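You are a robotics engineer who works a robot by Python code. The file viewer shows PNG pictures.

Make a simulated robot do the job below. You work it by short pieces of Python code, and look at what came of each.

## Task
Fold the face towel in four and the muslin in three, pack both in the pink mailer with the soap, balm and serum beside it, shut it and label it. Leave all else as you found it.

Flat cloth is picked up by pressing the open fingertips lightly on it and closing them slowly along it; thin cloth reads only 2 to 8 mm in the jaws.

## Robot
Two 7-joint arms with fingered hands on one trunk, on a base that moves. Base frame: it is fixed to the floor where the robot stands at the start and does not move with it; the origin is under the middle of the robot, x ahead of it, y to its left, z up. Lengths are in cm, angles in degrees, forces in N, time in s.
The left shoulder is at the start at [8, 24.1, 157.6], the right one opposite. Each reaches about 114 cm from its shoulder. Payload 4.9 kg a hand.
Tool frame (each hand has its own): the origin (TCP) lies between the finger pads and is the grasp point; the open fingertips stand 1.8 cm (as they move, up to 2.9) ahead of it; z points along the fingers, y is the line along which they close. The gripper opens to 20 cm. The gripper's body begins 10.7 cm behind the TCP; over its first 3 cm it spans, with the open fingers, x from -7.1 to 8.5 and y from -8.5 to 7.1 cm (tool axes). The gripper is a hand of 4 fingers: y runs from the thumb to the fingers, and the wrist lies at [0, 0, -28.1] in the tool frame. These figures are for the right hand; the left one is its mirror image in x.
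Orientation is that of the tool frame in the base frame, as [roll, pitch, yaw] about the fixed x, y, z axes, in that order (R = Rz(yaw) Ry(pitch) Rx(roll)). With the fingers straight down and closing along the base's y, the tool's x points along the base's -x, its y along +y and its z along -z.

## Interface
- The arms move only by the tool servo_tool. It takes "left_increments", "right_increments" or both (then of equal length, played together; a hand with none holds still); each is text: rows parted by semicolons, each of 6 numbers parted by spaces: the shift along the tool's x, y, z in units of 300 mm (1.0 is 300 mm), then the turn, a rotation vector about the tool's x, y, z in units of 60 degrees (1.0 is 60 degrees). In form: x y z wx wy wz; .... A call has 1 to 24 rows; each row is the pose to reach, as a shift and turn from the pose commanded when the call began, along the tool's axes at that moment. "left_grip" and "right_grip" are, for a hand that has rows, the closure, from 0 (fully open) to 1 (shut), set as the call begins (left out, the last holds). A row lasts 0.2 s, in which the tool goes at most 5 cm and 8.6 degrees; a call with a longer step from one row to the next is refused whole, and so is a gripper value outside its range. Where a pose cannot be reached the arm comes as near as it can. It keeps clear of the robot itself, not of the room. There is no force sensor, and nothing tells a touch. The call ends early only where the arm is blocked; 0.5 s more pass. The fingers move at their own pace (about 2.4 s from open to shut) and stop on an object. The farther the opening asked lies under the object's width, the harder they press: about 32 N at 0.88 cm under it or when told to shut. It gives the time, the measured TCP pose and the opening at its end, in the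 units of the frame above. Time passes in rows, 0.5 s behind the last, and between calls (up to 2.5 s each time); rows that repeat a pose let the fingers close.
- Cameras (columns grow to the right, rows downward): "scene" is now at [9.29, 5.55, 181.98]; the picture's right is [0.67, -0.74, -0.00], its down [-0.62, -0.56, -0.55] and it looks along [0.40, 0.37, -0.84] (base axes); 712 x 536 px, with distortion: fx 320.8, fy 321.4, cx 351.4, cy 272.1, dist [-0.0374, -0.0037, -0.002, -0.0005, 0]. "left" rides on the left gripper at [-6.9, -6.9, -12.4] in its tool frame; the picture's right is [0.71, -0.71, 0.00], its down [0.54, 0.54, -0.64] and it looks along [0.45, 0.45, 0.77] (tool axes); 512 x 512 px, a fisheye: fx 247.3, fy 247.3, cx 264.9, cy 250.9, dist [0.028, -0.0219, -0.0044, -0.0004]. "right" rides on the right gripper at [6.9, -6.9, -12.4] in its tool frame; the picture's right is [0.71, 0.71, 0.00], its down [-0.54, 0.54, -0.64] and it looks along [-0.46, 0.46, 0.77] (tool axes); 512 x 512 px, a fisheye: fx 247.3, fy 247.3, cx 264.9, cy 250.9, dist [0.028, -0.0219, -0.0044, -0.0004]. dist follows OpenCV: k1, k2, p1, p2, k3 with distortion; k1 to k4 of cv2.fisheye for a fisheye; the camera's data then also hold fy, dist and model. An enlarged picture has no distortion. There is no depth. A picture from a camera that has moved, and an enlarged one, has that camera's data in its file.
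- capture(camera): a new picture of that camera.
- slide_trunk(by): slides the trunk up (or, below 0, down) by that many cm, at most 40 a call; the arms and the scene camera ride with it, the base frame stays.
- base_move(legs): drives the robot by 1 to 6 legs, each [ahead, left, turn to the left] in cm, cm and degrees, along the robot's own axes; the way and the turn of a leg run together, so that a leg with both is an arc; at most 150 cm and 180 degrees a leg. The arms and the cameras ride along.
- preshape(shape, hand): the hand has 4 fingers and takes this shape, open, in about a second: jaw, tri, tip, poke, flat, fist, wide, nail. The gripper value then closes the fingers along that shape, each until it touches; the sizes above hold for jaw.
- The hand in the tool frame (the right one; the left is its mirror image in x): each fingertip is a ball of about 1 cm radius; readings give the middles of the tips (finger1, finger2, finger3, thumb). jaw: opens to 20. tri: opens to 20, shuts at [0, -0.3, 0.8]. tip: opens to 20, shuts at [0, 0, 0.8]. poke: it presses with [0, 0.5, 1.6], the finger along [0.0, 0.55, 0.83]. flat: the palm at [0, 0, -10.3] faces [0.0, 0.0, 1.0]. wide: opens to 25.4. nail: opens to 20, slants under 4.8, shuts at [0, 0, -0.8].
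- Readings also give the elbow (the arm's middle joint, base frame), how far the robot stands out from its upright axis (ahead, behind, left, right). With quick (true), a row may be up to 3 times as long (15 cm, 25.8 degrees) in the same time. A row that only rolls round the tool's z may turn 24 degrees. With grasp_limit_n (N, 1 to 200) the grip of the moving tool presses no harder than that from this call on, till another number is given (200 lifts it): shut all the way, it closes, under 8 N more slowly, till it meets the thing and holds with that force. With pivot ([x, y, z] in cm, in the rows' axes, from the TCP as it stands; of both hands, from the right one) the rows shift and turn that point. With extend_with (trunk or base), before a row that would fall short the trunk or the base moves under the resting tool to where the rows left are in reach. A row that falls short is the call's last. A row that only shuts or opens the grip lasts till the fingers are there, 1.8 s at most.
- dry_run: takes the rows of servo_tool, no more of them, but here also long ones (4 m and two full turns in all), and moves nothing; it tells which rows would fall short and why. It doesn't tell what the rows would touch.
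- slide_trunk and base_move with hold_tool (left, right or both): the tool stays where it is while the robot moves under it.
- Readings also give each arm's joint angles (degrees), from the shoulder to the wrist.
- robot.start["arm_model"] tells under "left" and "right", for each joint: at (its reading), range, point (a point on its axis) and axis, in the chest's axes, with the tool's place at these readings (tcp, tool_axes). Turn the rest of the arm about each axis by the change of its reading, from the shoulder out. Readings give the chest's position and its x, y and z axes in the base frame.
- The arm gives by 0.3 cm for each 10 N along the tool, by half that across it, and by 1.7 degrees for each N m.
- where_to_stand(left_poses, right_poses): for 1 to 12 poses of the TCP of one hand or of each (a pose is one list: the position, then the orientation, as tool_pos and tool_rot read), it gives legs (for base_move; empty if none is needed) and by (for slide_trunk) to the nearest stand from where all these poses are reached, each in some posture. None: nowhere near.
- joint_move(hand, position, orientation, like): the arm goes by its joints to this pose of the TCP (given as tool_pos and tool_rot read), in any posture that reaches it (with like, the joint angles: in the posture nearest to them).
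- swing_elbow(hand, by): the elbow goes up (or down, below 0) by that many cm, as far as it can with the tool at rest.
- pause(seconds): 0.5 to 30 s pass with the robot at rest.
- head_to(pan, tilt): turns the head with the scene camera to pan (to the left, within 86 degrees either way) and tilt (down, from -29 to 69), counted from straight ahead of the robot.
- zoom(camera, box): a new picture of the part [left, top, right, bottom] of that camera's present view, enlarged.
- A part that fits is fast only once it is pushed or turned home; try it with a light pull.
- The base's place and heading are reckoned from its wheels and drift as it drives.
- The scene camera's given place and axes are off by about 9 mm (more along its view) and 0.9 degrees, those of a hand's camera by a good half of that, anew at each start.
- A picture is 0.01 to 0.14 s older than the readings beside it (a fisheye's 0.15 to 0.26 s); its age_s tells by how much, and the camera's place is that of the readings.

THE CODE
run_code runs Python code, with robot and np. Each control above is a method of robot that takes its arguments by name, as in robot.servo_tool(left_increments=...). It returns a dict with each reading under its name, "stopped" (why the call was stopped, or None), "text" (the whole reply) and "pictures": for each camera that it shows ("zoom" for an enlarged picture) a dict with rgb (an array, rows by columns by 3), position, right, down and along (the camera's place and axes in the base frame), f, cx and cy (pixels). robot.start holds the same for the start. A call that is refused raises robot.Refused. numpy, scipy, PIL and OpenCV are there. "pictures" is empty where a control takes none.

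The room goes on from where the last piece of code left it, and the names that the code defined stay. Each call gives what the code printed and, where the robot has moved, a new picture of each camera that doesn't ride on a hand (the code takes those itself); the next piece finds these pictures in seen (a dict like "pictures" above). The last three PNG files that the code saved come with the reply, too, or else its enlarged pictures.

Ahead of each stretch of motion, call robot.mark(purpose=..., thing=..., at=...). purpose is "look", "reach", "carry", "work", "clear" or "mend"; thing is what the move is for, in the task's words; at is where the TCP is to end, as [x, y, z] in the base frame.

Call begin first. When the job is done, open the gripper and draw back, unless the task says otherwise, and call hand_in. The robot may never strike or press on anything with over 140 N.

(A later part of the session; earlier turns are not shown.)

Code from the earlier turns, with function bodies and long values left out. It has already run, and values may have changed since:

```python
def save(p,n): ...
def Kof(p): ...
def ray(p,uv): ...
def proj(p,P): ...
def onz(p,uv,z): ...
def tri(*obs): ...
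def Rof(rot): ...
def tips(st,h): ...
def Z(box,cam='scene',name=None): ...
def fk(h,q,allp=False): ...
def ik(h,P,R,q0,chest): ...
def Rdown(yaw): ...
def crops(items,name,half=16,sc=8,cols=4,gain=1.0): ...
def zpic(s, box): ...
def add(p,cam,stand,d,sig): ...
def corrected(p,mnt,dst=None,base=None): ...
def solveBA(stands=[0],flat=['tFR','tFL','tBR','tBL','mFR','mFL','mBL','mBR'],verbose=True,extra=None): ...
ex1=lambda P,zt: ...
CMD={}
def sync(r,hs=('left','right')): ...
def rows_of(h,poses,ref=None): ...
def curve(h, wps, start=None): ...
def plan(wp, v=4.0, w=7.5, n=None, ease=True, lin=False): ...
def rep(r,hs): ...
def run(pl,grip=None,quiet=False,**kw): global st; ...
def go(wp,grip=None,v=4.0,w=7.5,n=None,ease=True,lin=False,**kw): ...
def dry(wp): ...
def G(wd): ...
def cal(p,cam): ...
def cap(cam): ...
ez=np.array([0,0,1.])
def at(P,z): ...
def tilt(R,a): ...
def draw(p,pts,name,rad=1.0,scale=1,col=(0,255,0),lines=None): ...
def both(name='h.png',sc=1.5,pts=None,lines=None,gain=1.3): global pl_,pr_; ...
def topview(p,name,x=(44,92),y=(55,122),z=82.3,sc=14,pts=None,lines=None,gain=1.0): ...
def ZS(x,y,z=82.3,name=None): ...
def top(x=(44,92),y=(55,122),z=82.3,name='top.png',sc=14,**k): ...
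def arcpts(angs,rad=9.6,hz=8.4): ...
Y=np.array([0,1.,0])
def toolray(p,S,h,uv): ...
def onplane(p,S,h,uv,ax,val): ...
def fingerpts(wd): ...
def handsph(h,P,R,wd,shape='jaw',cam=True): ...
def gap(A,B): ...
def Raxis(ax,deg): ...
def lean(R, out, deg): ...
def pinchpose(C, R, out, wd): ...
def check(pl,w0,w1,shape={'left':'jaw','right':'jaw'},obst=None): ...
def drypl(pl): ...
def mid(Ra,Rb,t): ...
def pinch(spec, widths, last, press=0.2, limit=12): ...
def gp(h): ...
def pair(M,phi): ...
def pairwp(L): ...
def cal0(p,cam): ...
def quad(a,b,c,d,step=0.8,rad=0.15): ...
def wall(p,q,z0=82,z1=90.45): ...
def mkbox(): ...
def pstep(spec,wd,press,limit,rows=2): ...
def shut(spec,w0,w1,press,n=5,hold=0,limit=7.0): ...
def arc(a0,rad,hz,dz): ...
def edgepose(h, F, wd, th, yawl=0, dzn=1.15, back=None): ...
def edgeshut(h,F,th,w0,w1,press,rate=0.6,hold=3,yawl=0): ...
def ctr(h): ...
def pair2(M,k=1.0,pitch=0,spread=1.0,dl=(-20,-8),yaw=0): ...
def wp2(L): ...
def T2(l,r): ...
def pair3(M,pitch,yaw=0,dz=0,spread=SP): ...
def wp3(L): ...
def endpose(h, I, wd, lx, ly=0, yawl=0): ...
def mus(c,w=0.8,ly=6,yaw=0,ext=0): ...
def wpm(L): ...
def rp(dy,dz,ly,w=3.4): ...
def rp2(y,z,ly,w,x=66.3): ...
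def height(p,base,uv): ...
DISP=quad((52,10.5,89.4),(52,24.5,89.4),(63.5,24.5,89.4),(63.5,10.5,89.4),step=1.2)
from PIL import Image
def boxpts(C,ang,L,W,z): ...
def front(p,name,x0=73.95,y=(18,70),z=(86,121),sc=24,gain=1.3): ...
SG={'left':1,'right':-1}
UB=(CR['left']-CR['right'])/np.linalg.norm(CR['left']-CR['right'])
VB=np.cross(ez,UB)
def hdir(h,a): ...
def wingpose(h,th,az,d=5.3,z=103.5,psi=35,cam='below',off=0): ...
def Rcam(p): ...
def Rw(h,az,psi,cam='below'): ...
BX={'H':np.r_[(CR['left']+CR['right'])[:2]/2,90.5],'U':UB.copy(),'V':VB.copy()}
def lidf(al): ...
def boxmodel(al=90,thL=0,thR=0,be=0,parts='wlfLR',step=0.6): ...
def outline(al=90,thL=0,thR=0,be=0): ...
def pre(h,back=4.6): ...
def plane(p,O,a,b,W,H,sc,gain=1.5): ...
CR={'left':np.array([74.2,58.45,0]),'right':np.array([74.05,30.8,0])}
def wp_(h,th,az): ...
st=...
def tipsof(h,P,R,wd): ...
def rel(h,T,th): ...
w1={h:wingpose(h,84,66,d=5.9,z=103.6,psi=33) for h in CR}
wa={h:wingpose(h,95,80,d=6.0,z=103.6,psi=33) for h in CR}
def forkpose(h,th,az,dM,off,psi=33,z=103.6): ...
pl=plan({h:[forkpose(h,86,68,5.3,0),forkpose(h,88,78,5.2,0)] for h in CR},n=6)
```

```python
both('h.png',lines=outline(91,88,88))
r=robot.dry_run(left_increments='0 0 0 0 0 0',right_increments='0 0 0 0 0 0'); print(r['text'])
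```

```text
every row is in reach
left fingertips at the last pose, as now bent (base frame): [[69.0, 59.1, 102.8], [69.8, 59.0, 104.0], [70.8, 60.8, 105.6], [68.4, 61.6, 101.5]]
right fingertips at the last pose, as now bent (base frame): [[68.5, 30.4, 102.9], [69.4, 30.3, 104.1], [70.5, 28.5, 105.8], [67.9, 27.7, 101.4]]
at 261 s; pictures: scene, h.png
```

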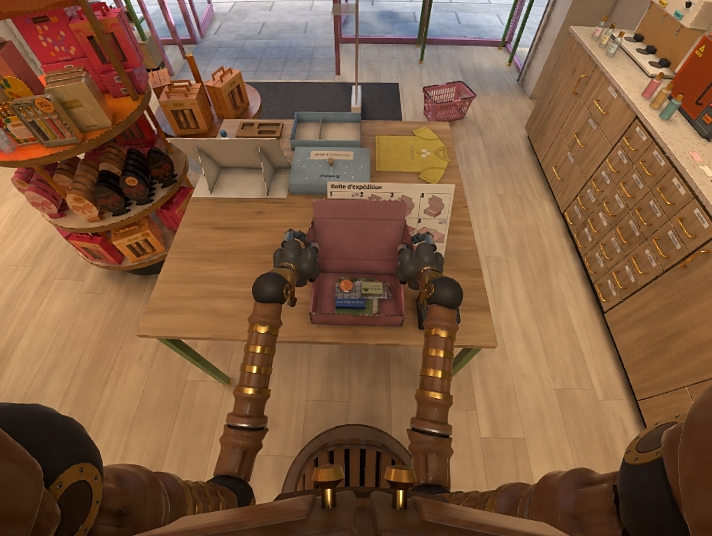

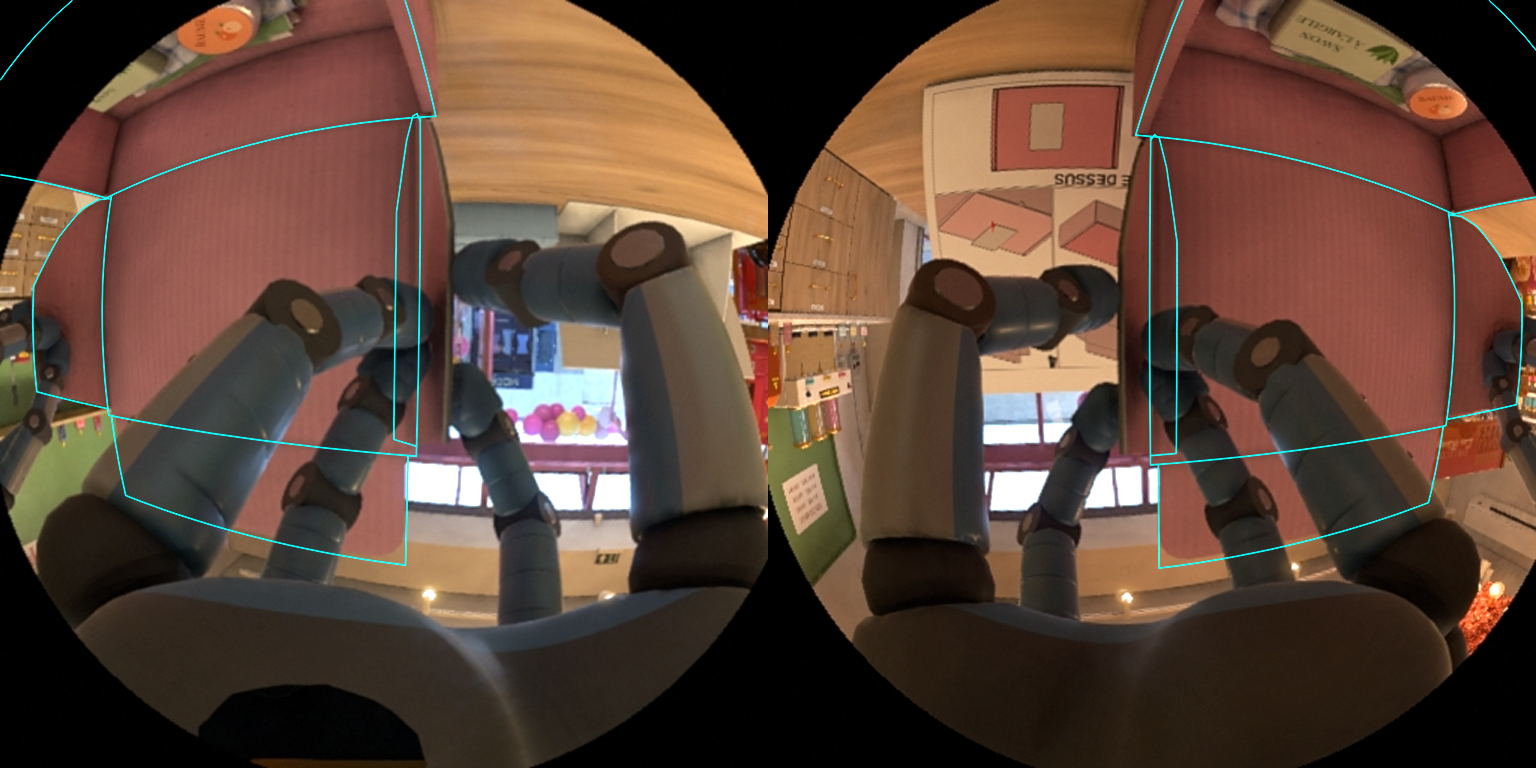

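```python
T0={'left':np.array([[69.0,59.1,102.8],[69.8,59.0,104.0],[70.8,60.8,105.6],[68.4,61.6,101.5]]),'right':np.array([[68.5,30.4,102.9],[69.4,30.3,104.1],[70.5,28.5,105.8],[67.9,27.7,101.4]])}
Q={};DQ={};SQ={}
for h in CR:
    M=T0[h].mean(0); P,R=CMD[h]; Q[h]=R.T@(M-P); C=CR[h]-0.3*VB; d=(M-C)[:2]; DQ[h]=np.linalg.norm(d); SQ[h]=M[2]-90.55
    print(h,Q[h],DQ[h],np.degrees(np.arctan2((M-C)@VB,(M-C)@hdir(h,0))),SQ[h])
def lidpose(h,al,th,az,psi):
    e,n=lidf(al); t=np.radians(th); M=at(CR[h],90.55)+SQ[h]*e+DQ[h]*(SG[h]*UB*np.cos(t)+n*np.sin(t))
    R=Rw(h,az,psi); return (M-R@Q[h],R)
wpA={h:[lidpose(h,91,84,84,33),lidpose(h,89,96,89,33)] for h in CR}
seqB=[(82,31),(74,28),(66,25),(58,21),(51,18),(45,15)]
for h in CR:
    for al,psi in seqB:
        P,R=lidpose(h,al,96,89,psi); S=handsph(h,P,R,2.5); print(h,al,np.round(P,1),round(gap(S,boxmodel(al,parts='w')),1),round(gap(S,boxmodel(al,parts='lf')),1),round(gap(S,DISP),1),round((S[:,2]-S[:,3]).min(),1))
drypl(plan({h:wpA[h]+[lidpose(h,al,96,89,psi) for al,psi in seqB] for h in CR},v=2))
run(plan(wpA,n=4))
print(st['left_fingertips'],st['right_fingertips'])
both('h.png',lines=outline(89,96,96))
```

```text
left [ 0.86 -1.15  0.72] 5.274459017621245 72.26600331682671 12.924999999999997
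right [-0.81 -1.18  0.49] 5.503836513199747 72.5870492535401 13.000000000000014
left 82 [ 66.6  56.6 103.2] 9.4 2.9 29.0 99.3
left 74 [ 65.   56.6 102. ] 8.4 2.8 28.4 97.3
left 66 [ 63.5  56.6 100.7] 6.9 2.7 27.9 95.1
left 58 [62.2 56.7 99.2] 4.9 2.6 27.3 92.5
left 51 [61.3 56.7 97.7] 3.0 2.5 26.9 90.2
left 45 [60.7 56.7 96.4] 1.3 2.4 26.6 88.0
right 82 [ 66.5  32.9 103.1] 9.3 2.6 11.6 99.3
right 74 [ 64.9  32.9 102. ] 8.2 2.5 10.2 97.3
right 66 [ 63.4  32.9 100.6] 6.8 2.5 8.6 95.1
right 58 [62.2 33.  99.1] 4.9 2.4 6.8 92.4
right 51 [61.2 33.  97.6] 2.9 2.4 5.3 90.1
right 45 [60.6 33.  96.3] 1.2 2.3 4.0 87.9
every row is in reach
left [ 68.19  56.68 103.73] [132.5, -36.3, 59.9] err [ 0.01  0.1  -0.21] rot err [-0.09 -0.01  0.27] w 3.49 q [1.6, -9.2, -16.8, 113.1, -16.4, -48.5, -29.2]
right [ 67.97  32.82 103.98] [132.2, 36.2, 118.6] err [-0.12 -0.05  0.04] rot err [ 0.29 -0.18  0.07] w 3.63 q [62.1, -25.9, -59.0, 113.8, -10.5, -42.7, -58.4]
[[-0.07, -0.85, 0.78], [1.01, 0.25, 0.91], [3.43, -0.09, 0.56], [-0.02, -3.35, 0.59]] [[0.33, -0.78, 0.95], [-0.91, -0.07, 0.79], [-3.29, -0.2, 0.55], [0.0, -3.35, 0.46]]
at 263 s; pictures: scene, h.png
```

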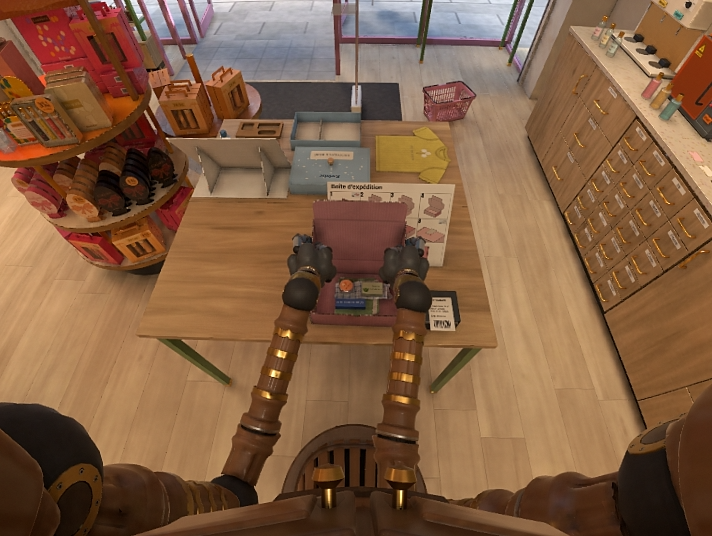

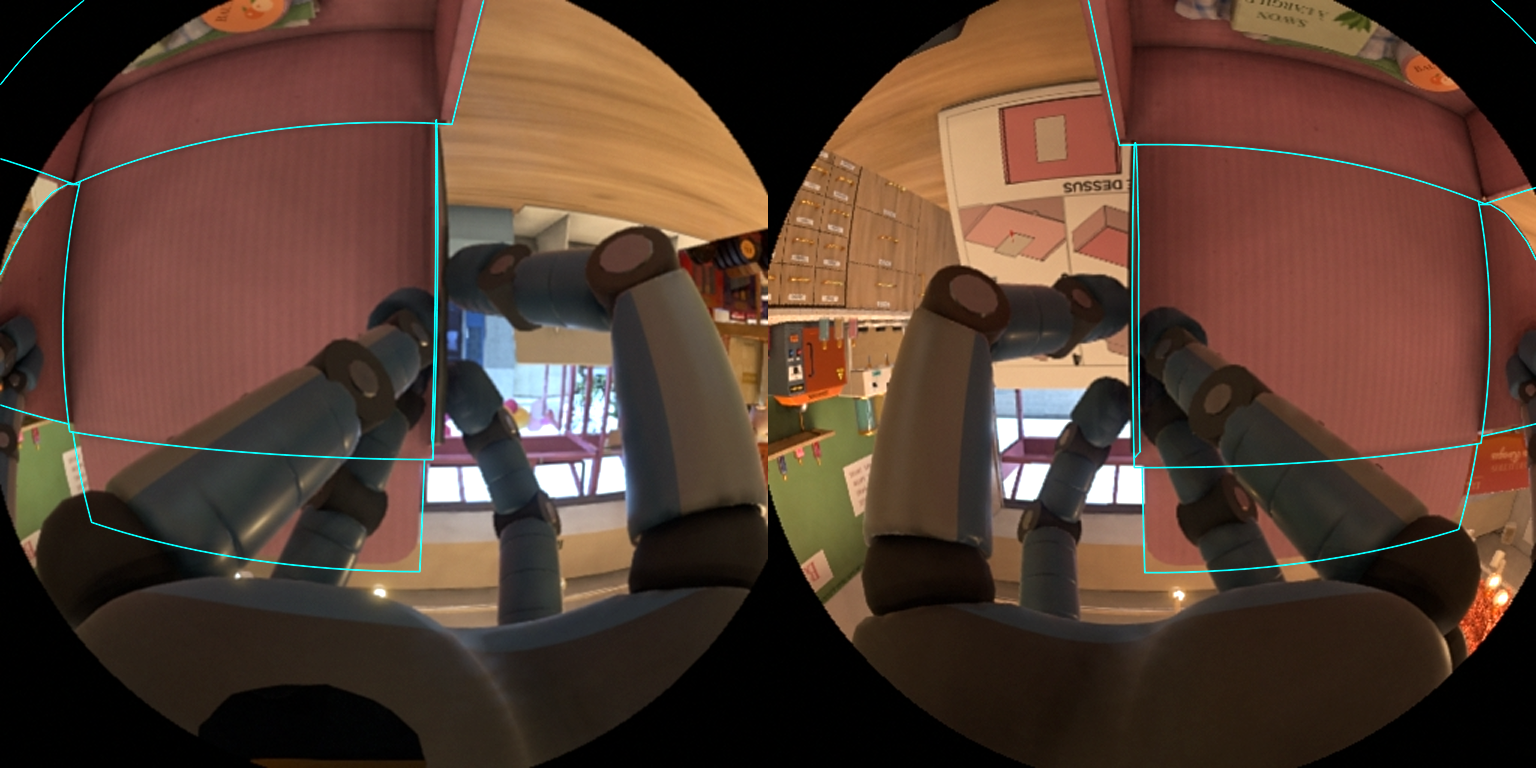

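```python
robot.mark(purpose='work',thing='mailer lid',at=[float(x) for x in lidpose('left',47,96,89,17)[0]])
run(plan({h:[lidpose(h,al,97,89,psi) for al,psi in [(82,30),(74,27),(66,24)]] for h in CR},n=6),grasp_limit_n=6)
print(st['left_fingertips'],st['right_fingertips'])
both('h.png',lines=outline(66,96,96))
p=ZS((52,76),(18,70),100); Image.fromarray(draw(p,[],None,scale=2,lines=outline(66,96,96))).save('z.png')
```

```text
left [ 63.51  56.63 100.54] [122.0, -40.5, 66.0] err [-0.02  0.08 -0.16] rot err [ 0.18 -0.24 -0.16] w 3.42 q [2.9, -18.7, -16.9, 110.8, -25.9, -28.6, -22.6]
right [ 63.15  33.06 100.69] [122.1, 40.2, 112.5] err [-0.29  0.03  0.05] rot err [ 0.06 -0.05  0.26] w 3.53 q [12.0, -20.2, -24.1, 111.2, -28.6, -28.4, -22.5]
[[-0.12, -0.88, 0.86], [0.92, 0.01, 0.84], [3.58, -0.1, 0.55], [0.03, -3.53, 0.58]] [[0.45, -0.7, 1.0], [-0.82, 0.09, 0.82], [-3.42, -0.07, 0.57], [0.02, -3.51, 0.58]]
at 267 s; pictures: scene, h.png, z.png
```

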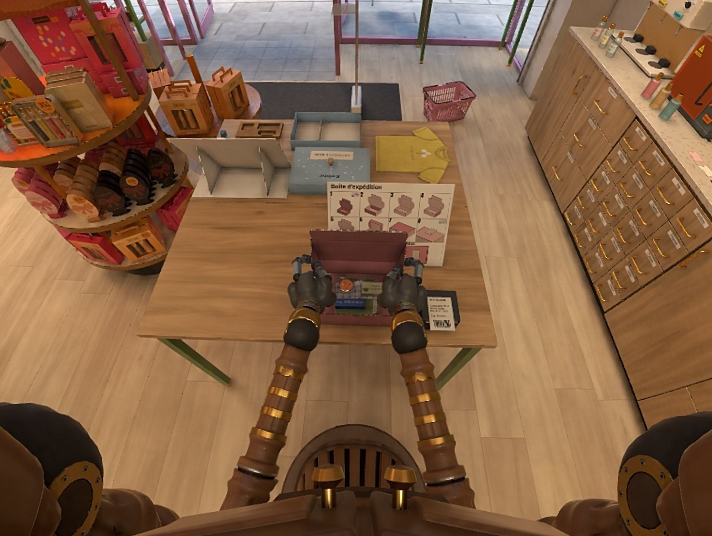

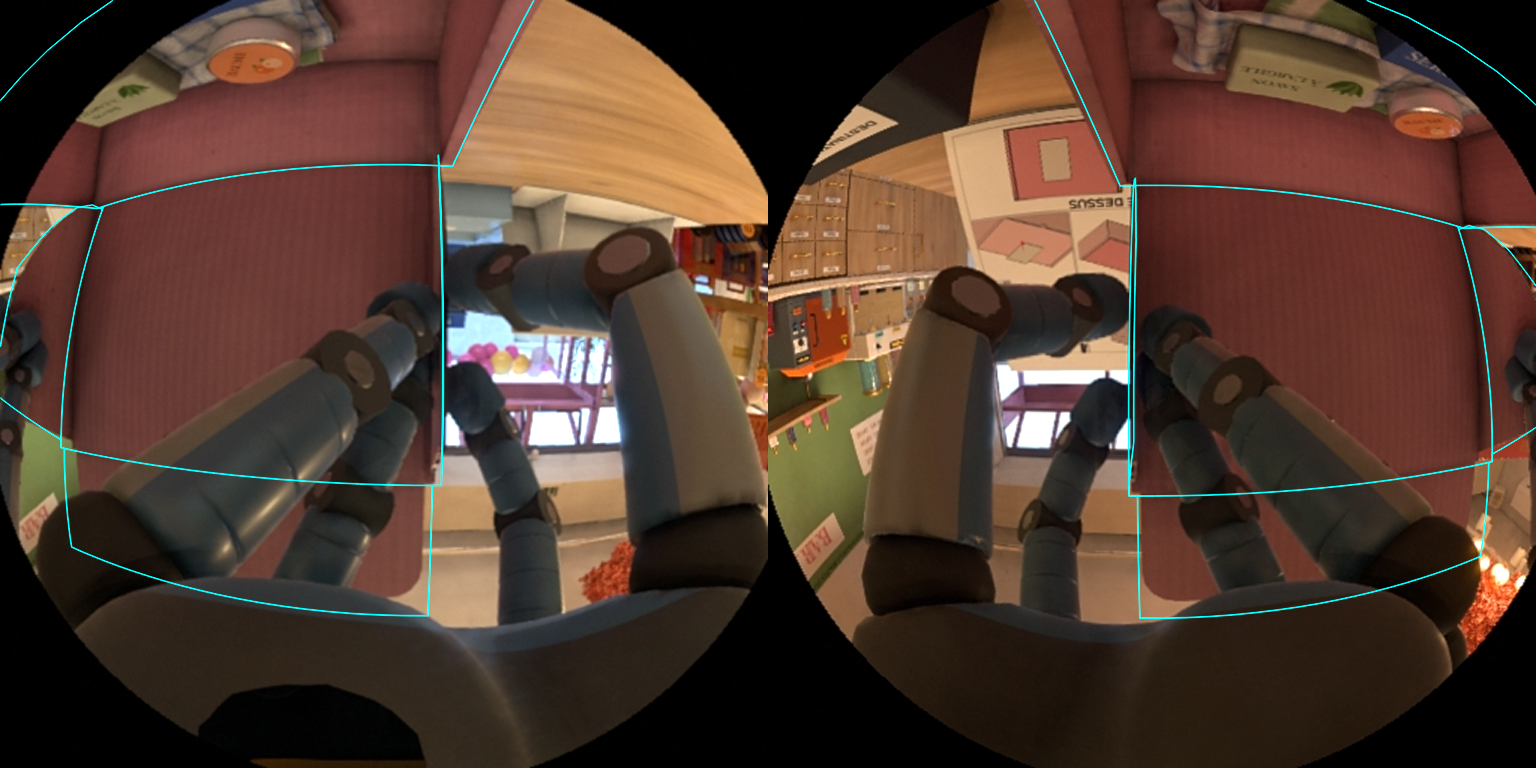

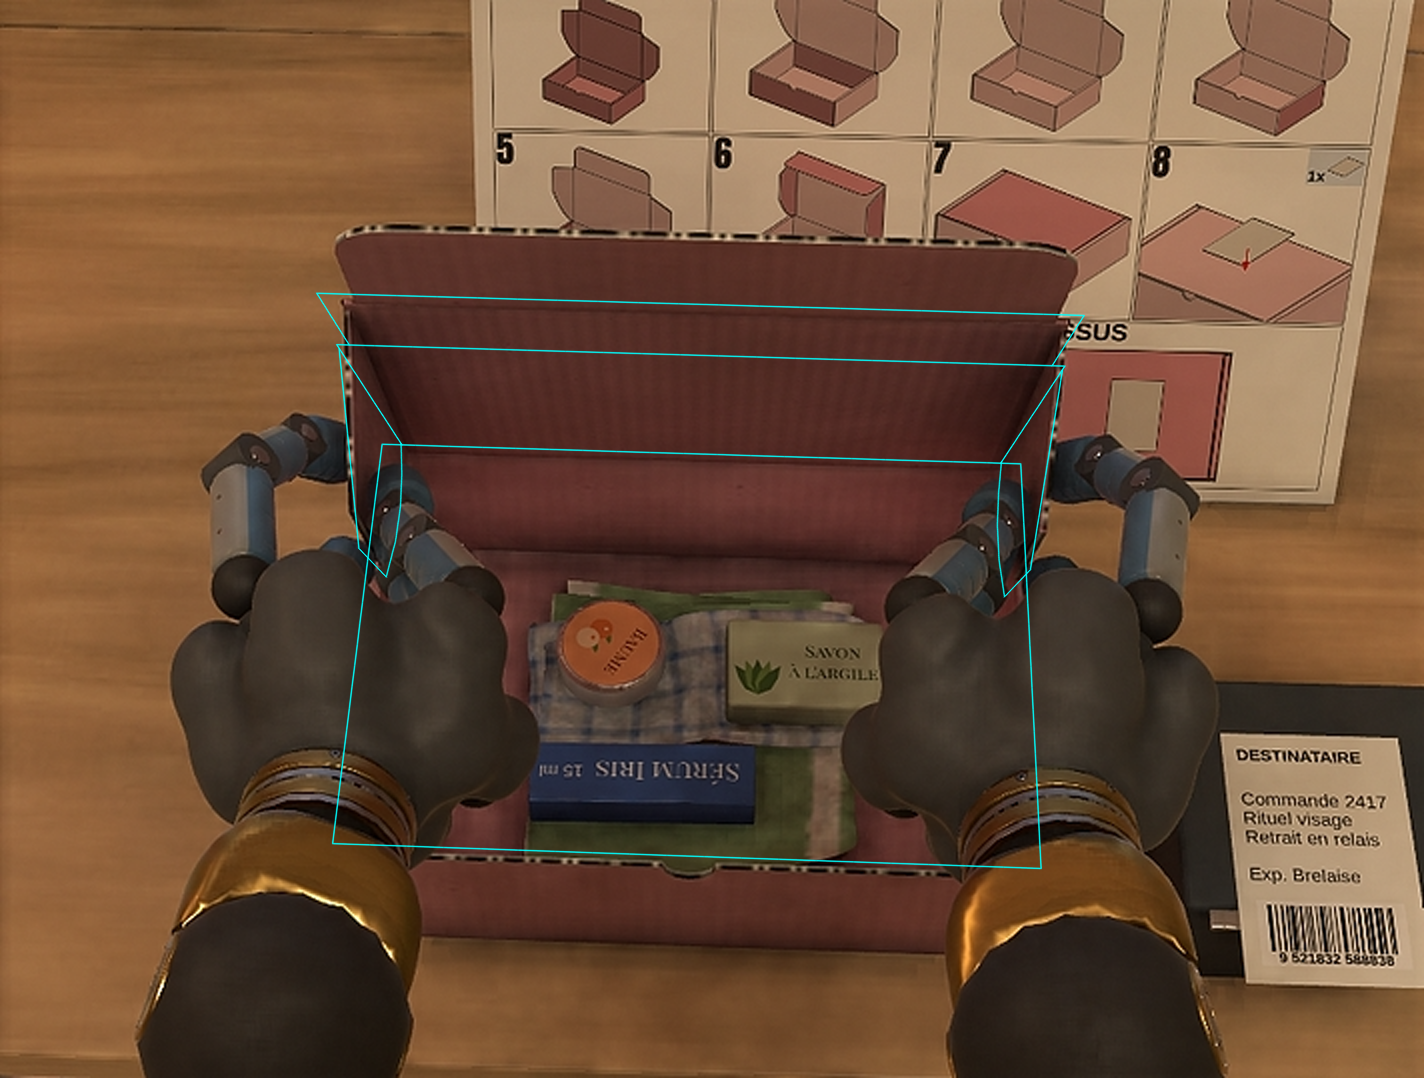

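```python
def fitlid(p,uvL,uvR):
    best=[]
    for al in np.arange(0,100,0.25):
        e,n=lidf(al); K=BX['H']+19.9*e; uv=proj(p,[K+13.78*UB,K-13.78*UB])*2+0.5
        best.append((np.abs(uv[:,1]-[uvL[1],uvR[1]]).sum(),al))
    return min(best)
print(fitlid(p,(345,302),(1063,321)))
def inwing(h,T,al):
    e,n=lidf(al); C=at(CR[h],90.55); return np.round([[(t-C)@n,(t-C)@e,(t-C)@hdir(h,0)] for t in T],2).tolist()
for h in CR: print(h,inwing(h,tips(st,h),72))
zl=cal(Z([230,80,350,330],'left'),'left'); zr=cal(Z([190,90,310,340],'right'),'right')
Image.fromarray(np.clip(np.hstack([zl['rgb'],zr['rgb']])*2.0,0,255).astype(np.uint8)).resize((1536,768)).save('h.png')
both('h2.png',lines=outline(72,96,96),gain=2)
```

```text
(np.float64(2.044645313356284), np.float64(71.0))
left [[6.87, 11.69, -1.44], [5.98, 12.72, -1.35], [4.95, 14.26, 0.59], [8.22, 10.56, 0.56]]
right [[7.06, 11.75, -1.94], [6.21, 12.95, -1.61], [5.21, 14.38, 0.34], [8.45, 10.76, 0.37]]
at 267 s; pictures: h.png, h2.png
```

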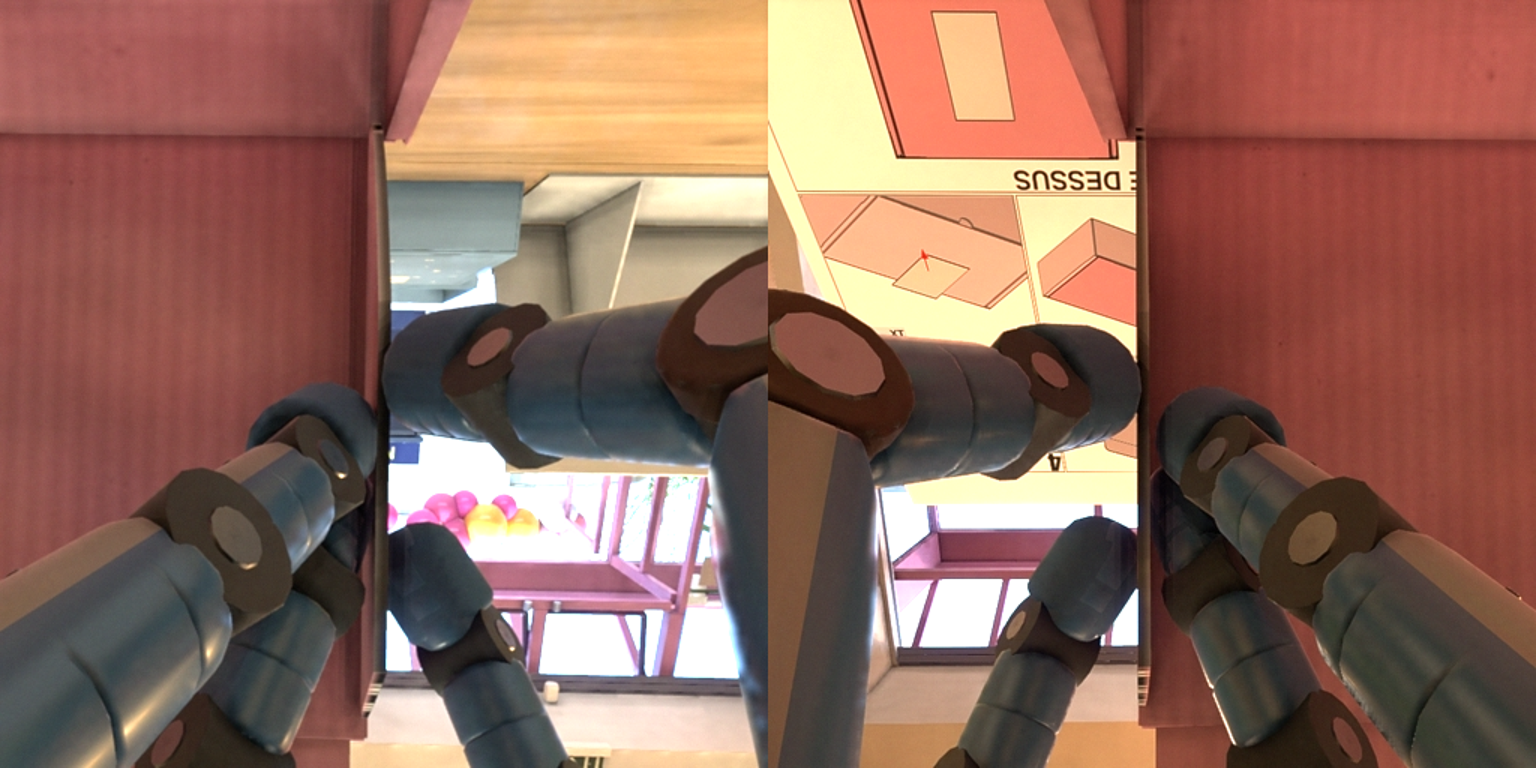

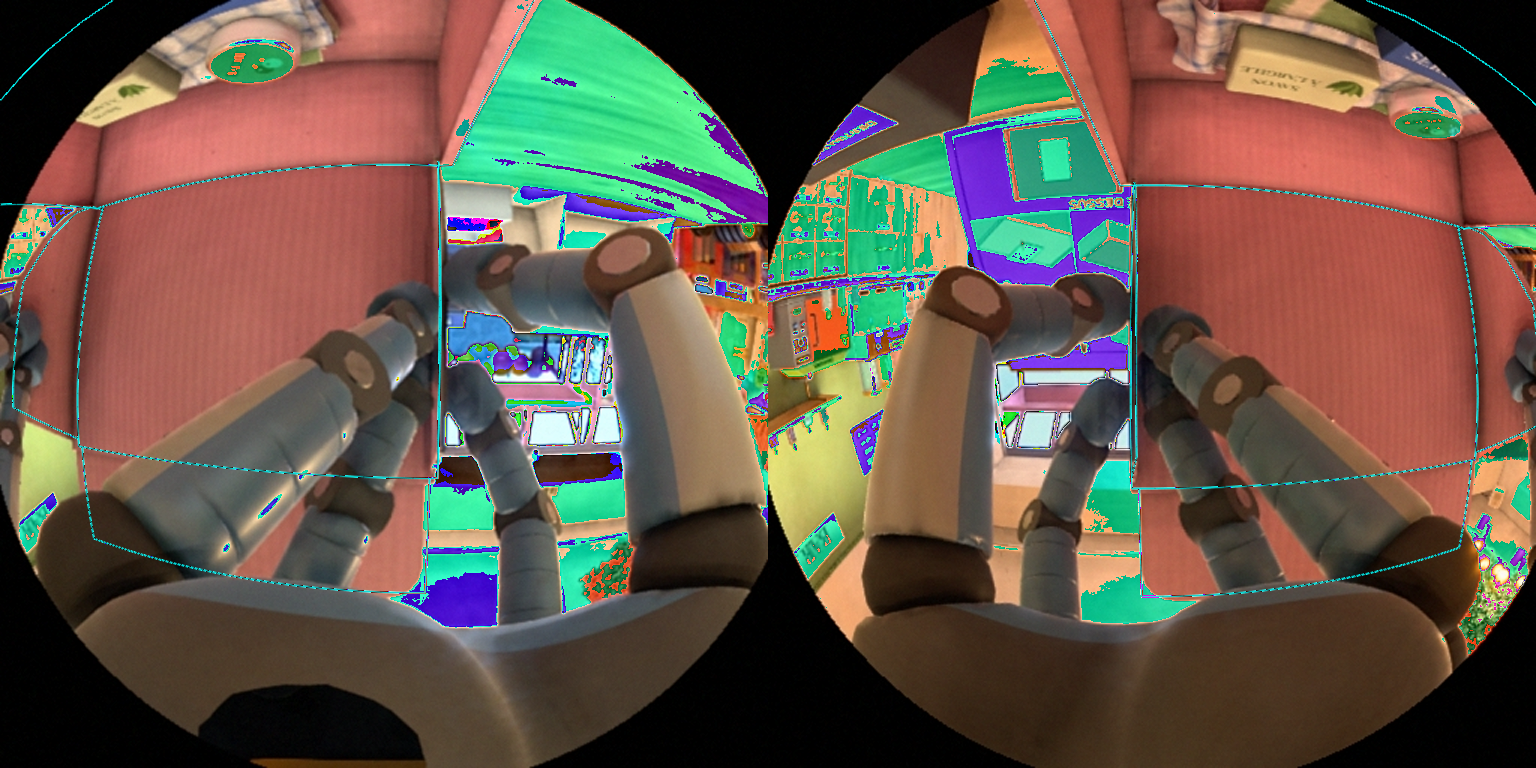

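```python
r=robot.servo_tool(left_increments='0 0 0 0 0 0',right_increments='0 0 0 0 0 0',left_grip=1,right_grip=1,grasp_limit_n=20); st=r
rep(r,('left','right')); print(r['left_fingertips'],r['right_fingertips'])
for h in CR: print(h,inwing(h,tips(st,h),71))
both('h.png',lines=outline(71,96,96),gain=1.6)
```

```text
left [ 63.59  56.54 100.48] [122.3, -40.3, 65.8] err [ 0.06 -0.01 -0.22] rot err [ 0.09  0.05 -0.17] w 3.27 q [2.8, -18.7, -16.8, 110.9, -25.7, -28.8, -22.8]
right [ 63.48  33.12 100.53] [122.1, 40.2, 112.6] err [ 0.04  0.09 -0.11] rot err [ 0.06 -0.05  0.36] w 3.38 q [12.1, -20.2, -24.2, 111.1, -28.6, -28.4, -22.6]
[[-0.05, -0.9, 0.8], [1.01, -0.05, 0.8], [3.19, -0.31, 0.46], [0.0, -3.12, 0.45]] [[0.12, -0.85, 0.95], [-1.01, -0.12, 0.76], [-3.19, -0.26, 0.47], [0.0, -3.06, 0.57]]
left [[6.63, 11.79, -1.47], [5.71, 12.78, -1.34], [5.0, 14.0, 0.38], [7.91, 10.9, 0.16]]
right [[6.54, 11.73, -1.67], [5.77, 12.82, -1.39], [4.97, 14.06, 0.24], [7.78, 10.9, 0.0]]
at 268 s; pictures: scene, h.png
```

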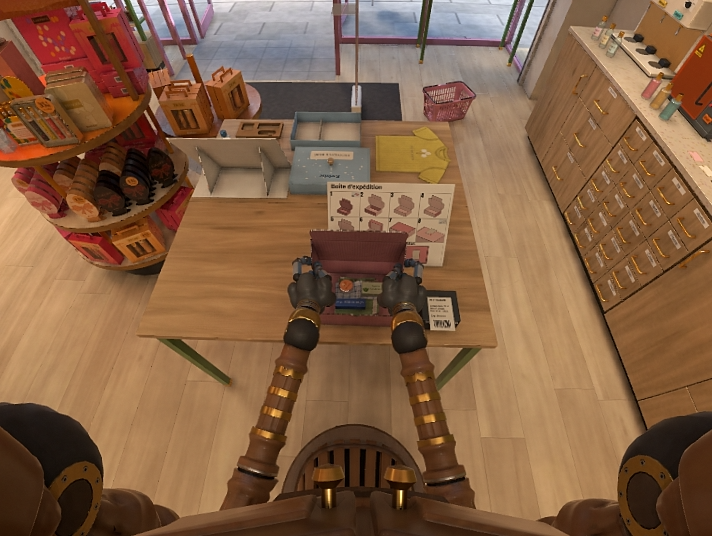

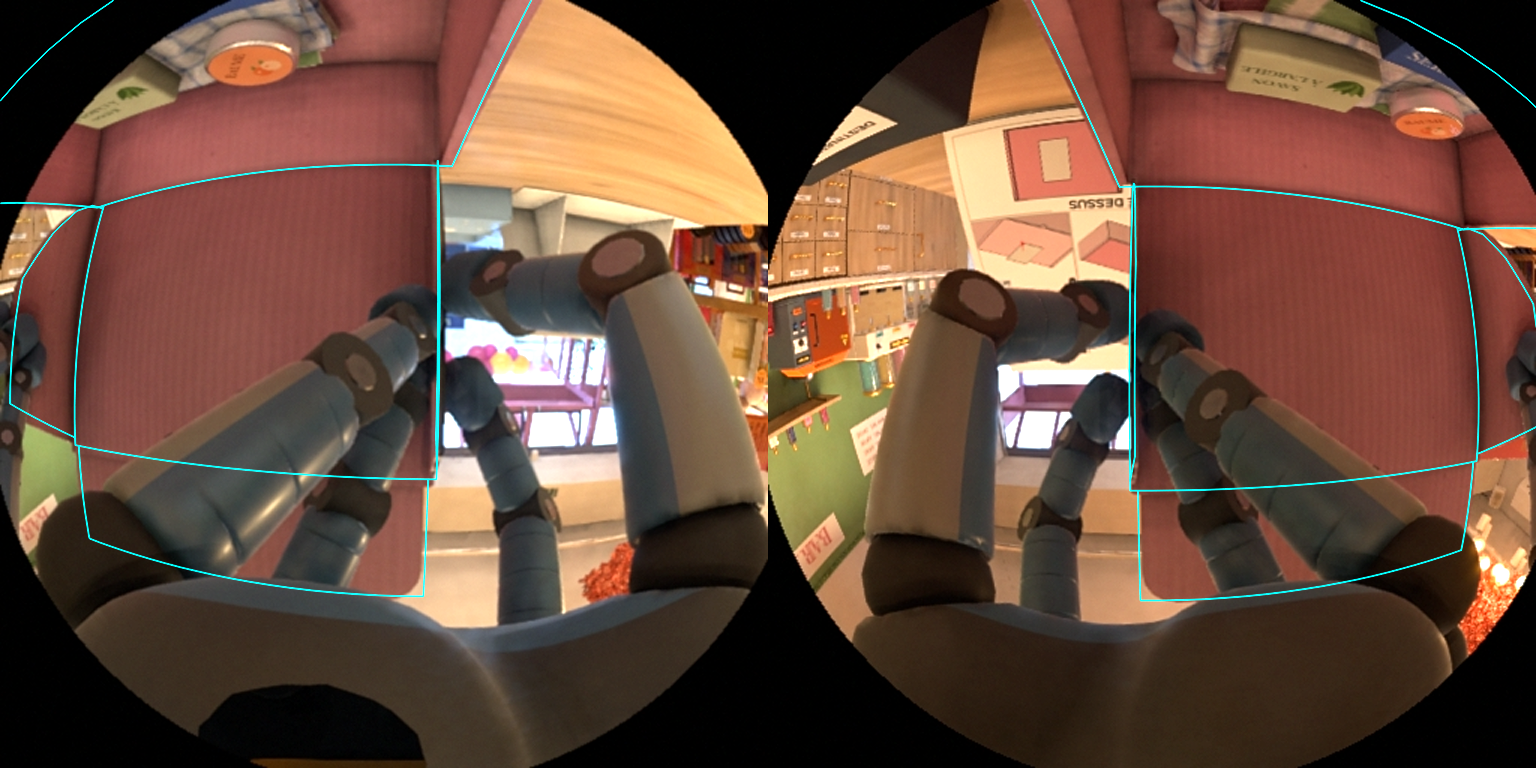

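```python
TH={}
for h in CR:
    T=tips(st,h); M=(T[0]+T[1]+2*T[2])/4; Pm_=np.array(st[h+'_tool_pos']); Q[h]=CMD[h][1].T@(M-Pm_)
    Mc=CMD[h][0]+CMD[h][1]@Q[h]; d,s,u=inwing(h,[Mc],71)[0]; DQ[h]=np.hypot(d,u); SQ[h]=s; TH[h]=np.degrees(np.arctan2(d,u)); print(h,DQ[h],SQ[h],TH[h])
seqB=[(65,20),(59,17),(53,14),(48,12)]
for al,psi in seqB:
    P,R=lidpose('right',al,94,89,psi); print(al,np.round(P,1),[round(gap(handsph('right',P,R,w),boxmodel(al,parts='w')),1) for w in (1,4.4)],round(gap(handsph('right',P,R,4.4),DISP),1))
pl=plan({h:[lidpose(h,al,min(TH[h],94.5),89,psi) for al,psi in seqB] for h in CR},n=6)
r=robot.dry_run(**{h+'_increments':rows_of(h,x) for h,x in pl.items()}); print(r['text'])
```

```text
left 5.592396623988682 13.37 95.12949928414672
right 5.587137012817924 13.29 95.64936881938138
65 [62.4 32.9 99.5] [np.float64(5.5), np.float64(4.9)] 6.6
59 [61.5 32.9 98.3] [np.float64(3.9), np.float64(3.2)] 5.2
53 [60.7 32.9 97. ] [np.float64(2.2), np.float64(1.5)] 3.9
48 [60.1 32.9 95.8] [np.float64(0.8), np.float64(0.1)] 3.0
every row is in reach
left fingertips at the last pose, as now bent (base frame): [[61.0, 57.3, 94.9], [61.2, 57.4, 96.2], [61.3, 59.2, 97.5], [60.4, 58.9, 93.5]]
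right fingertips at the last pose, as now bent (base frame): [[60.8, 32.5, 95.0], [61.0, 32.2, 96.2], [61.0, 30.5, 97.7], [60.1, 30.8, 93.5]]
at 268 s; pictures: scene
```

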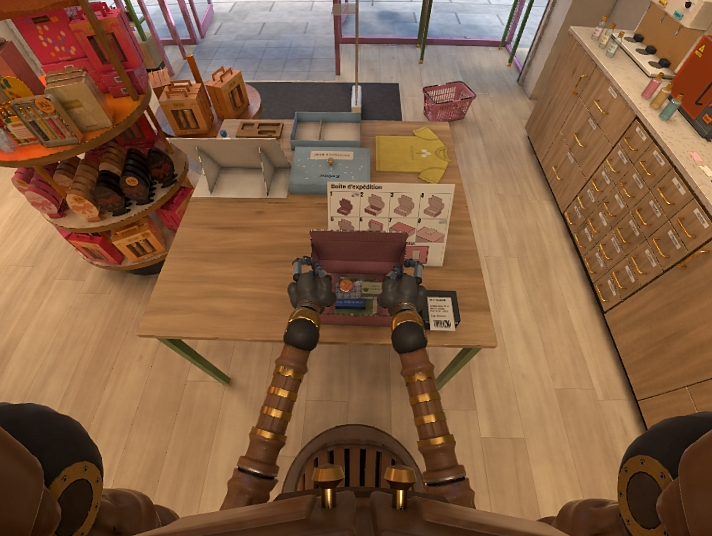

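```python
seqB=[(65,21),(59,19),(54,17.5),(49,16.5)]
P,R=lidpose('right',49,94.5,89,16.5); print(gap(handsph('right',P,R,4.6),boxmodel(49,parts='w')))
pl=plan({h:[lidpose(h,al,94.5,89,psi) for al,psi in seqB] for h in CR},n=6)
robot.mark(purpose='work',thing='mailer lid',at=[float(x) for x in pl['left'][-1][0]])
run(pl)
both('h.png',lines=outline(49,95,95),gain=1.6)
p=ZS((48,76),(18,70),100); Image.fromarray(draw(p,[],None,scale=2,lines=outline(49,95,95))).save('z.png')
```

```text
0.8163135620389644
left [60.35 56.83 96.14] [111.8, -42.4, 73.3] err [ 0.08  0.17 -0.04] rot err [-0.48 -0.57  0.36] w 3.25 q [9.2, -23.5, -19.5, 102.1, -60.4, -9.8, 10.0]
right [60.08 32.77 96.2 ] [112.3, 42.4, 105.7] err [-0.12 -0.2   0.07] rot err [ 0.36 -0.23 -0.03] w 3.38 q [6.5, -23.6, -19.1, 102.7, -68.2, -14.1, 18.8]
at 271 s; pictures: scene, h.png, z.png
```

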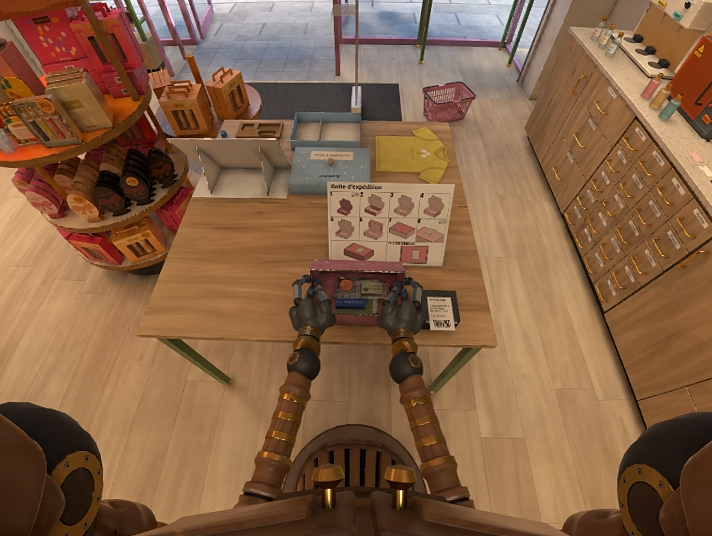

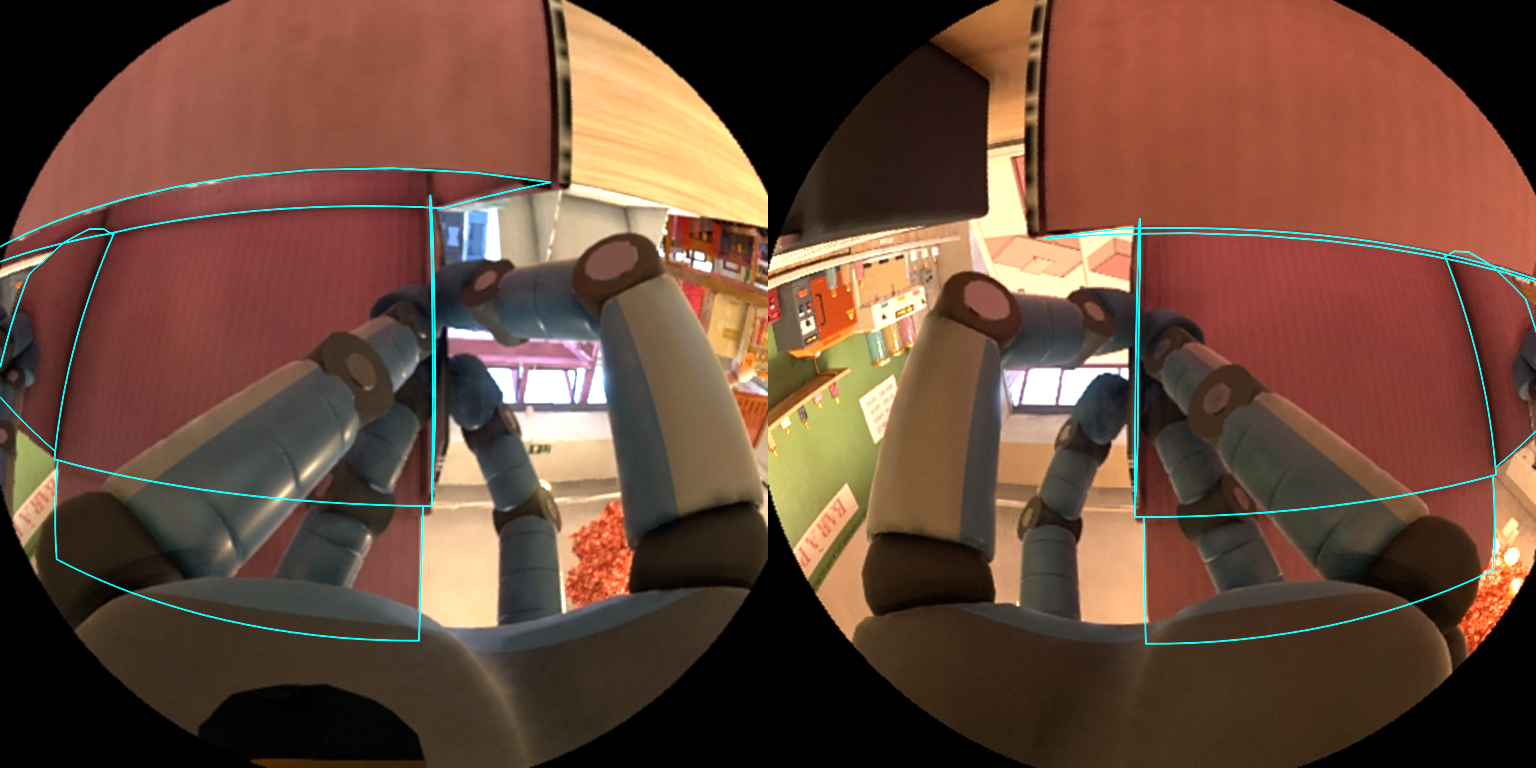

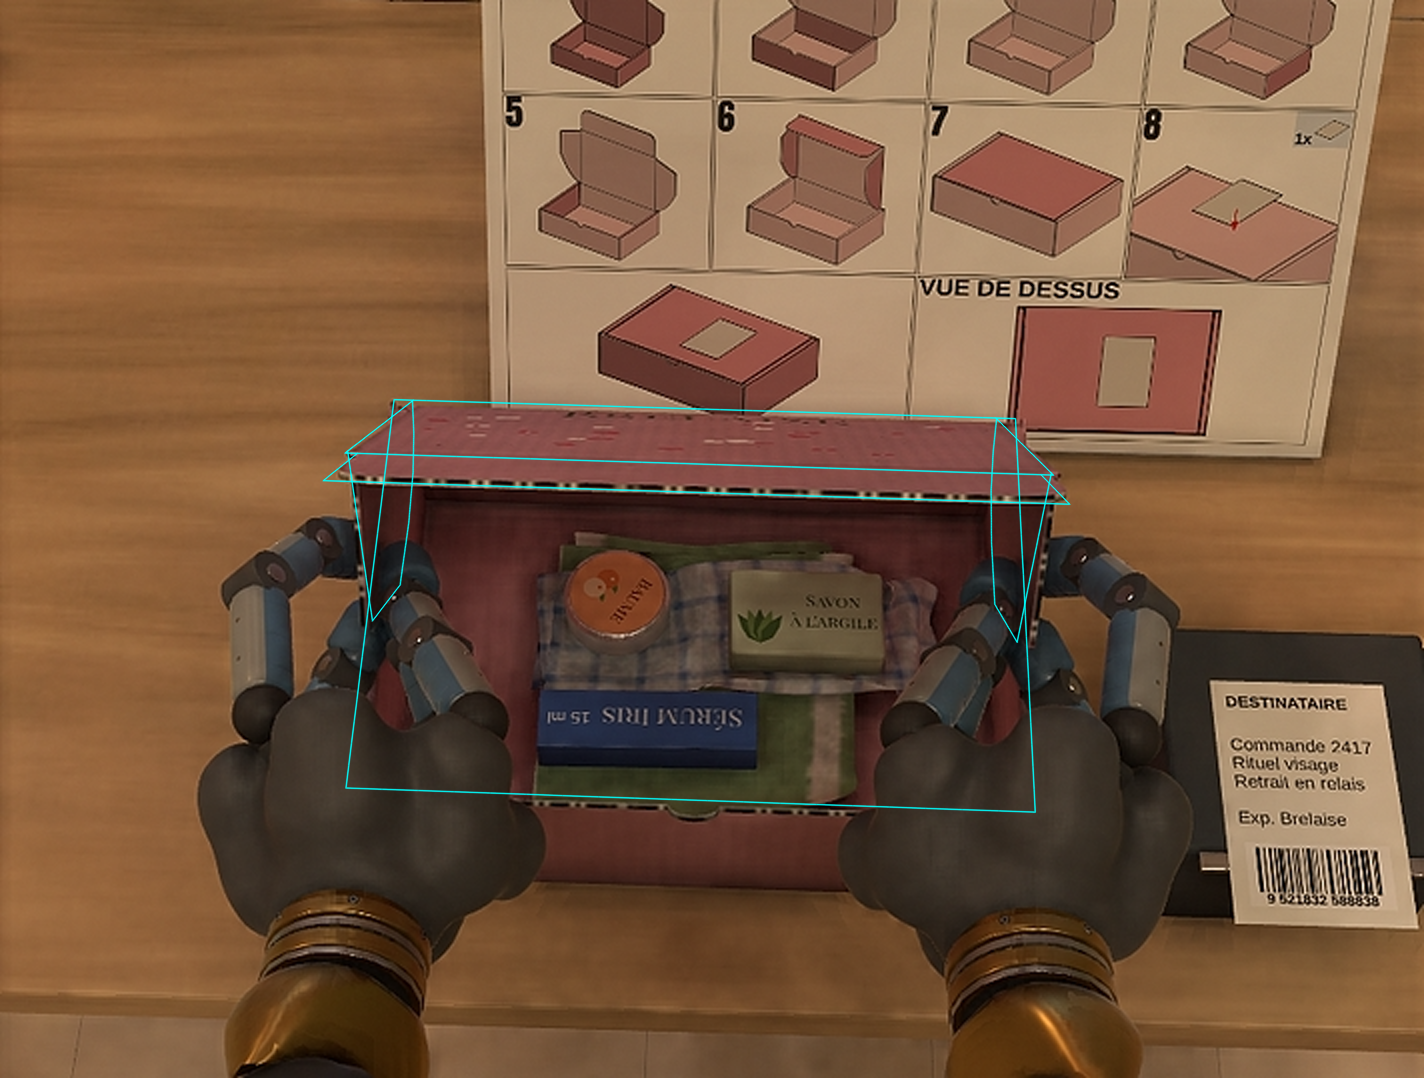

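```python
def toppose(al,R,s=16.5,y=8.0,clr=0.0,wd=0.0):
    e,n=lidf(al); C=BX['H']+s*e+y*UB
    T=tipsof('left',[0,0,0],R,wd); i=np.argmax(T@n)
    return (C-(1.12+clr)*n-T[i],R)
RT=lean(Rdown(-135),Y,18)
P0,R0=CMD['left']; PT_=toppose(49,RT,clr=0.15)[0]; print(PT_)
wp1=[(P0+[-3,0.2,1.0],Rw('left',89,19)),(P0+[-6.3,1.0,2.3],Rw('left',87,23))]
wp2=[(P0+[-6.8,6,5.5],mid(wp1[-1][1],RT,.25)),(np.array([57.5,66.5,108.]),mid(wp1[-1][1],RT,.65)),(np.array([65,61.5,108.8]),RT),(PT_+[1.6,1.2,1.8],RT),(PT_,RT)]
OBn=boxmodel(49,95,95)
pl=plan({'left':wp1+wp2})
print([float(round(gap(handsph('left',P,R,4.6 if i<6 else 1),OBn),1)) for i,(P,R) in enumerate(pl['left'])])
print([np.round(P,1).tolist() for P,R in pl['left']])
drypl(pl)
```

```text
[ 65.08  52.34 104.82]
[-0.5, -0.3, 1.7, 2.7, 3.1, 2.4, 2.7, 3.6, 4.9, 4.5, 3.2, 3.1, 2.8, 2.5, 2.0, 0.4, -0.3]
[[59.6, 56.7, 96.4], [57.7, 56.8, 97.0], [54.2, 57.5, 98.2], [53.7, 59.2, 99.6], [53.5, 61.6, 100.9], [53.6, 63.3, 102.4], [54.3, 64.7, 104.4], [55.5, 65.8, 106.4], [57.0, 66.4, 107.8], [58.7, 66.2, 108.2], [61.3, 65.0, 108.6], [63.8, 63.0, 108.8], [65.3, 60.7, 108.7], [66.3, 56.6, 107.9], [66.7, 53.6, 106.6], [65.6, 52.6, 105.3], [65.1, 52.3, 104.8]]
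every row is in reach
at 271 s; pictures: scene
```

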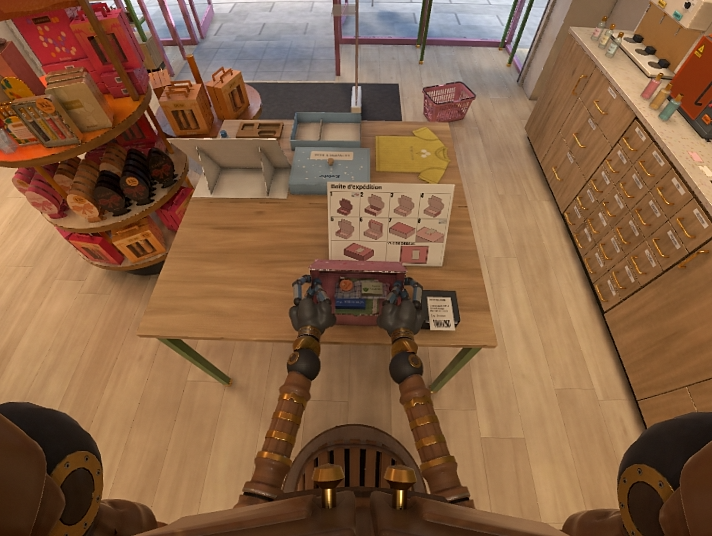

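```python
wp1=[(P0+[0,0.3,0.1],R0),(P0+[-0.8,0.9,0.5],Rw('left',89,17.5)),(P0+[-6.3,1.3,2.3],Rw('left',87,23))]
robot.mark(purpose='clear',thing='mailer side wing',at=[float(x) for x in wp1[-1][0]])
pl={'left':[wp1[0],wp1[0],wp1[1],(P0+[-3.3,1.1,1.3],Rw('left',88,20)),wp1[2]]}
run(pl,grip={'left':G(4.8)})
both('h0.png',lines=outline(49,90,95),gain=1.6)
robot.mark(purpose='reach',thing='mailer lid',at=[float(x) for x in PT_])
PT_=toppose(49,RT,clr=0.25)[0]
pl=plan({'left':wp2[:3]+[(PT_+[1.6,1.2,1.8],RT),(PT_,RT)]})
print([float(round(gap(handsph('left',P,R,max(0,4.8-1.2*i)),OBn),1)) for i,(P,R) in enumerate(pl['left'])])
run(pl,grip={'left':G(0.3)}); print(st['left_fingertips'])
both('h.png',lines=outline(49,90,95),gain=1.6)
p=ZS((48,76),(18,70),100); Image.fromarray(draw(p,[],None,scale=2,lines=outline(49,90,95))).save('z.png')
```

```text
left [53.98 57.88 98.2 ] [120.8, -40.5, 64.7] err [ 0.01 -0.08 -0.28] rot err [-0.16 -0.07 -0.24] w 5.42 q [-14.0, -30.1, -5.2, 115.0, -38.7, -22.6, -5.3]
[2.6, 2.4, 3.4, 3.4, 3.0, 3.6, 4.9, 4.8, 3.5, 3.5, 3.2, 3.0, 2.5, 0.9, 0.1]
left [ 65.32  52.21 104.64] [166.9, 12.6, 43.4] err [ 0.16 -0.13 -0.24] rot err [-0.1  -0.12 -0.13] w 0.01 q [19.1, 22.5, -35.2, 97.1, 31.9, -107.8, -19.0]
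[[-0.93, 0.17, 0.98], [0.13, 1.13, 0.94], [0.93, -0.06, 0.88], [0.02, -0.94, 0.81]]
at 278 s; pictures: scene, h0.png, h.png, z.png
```

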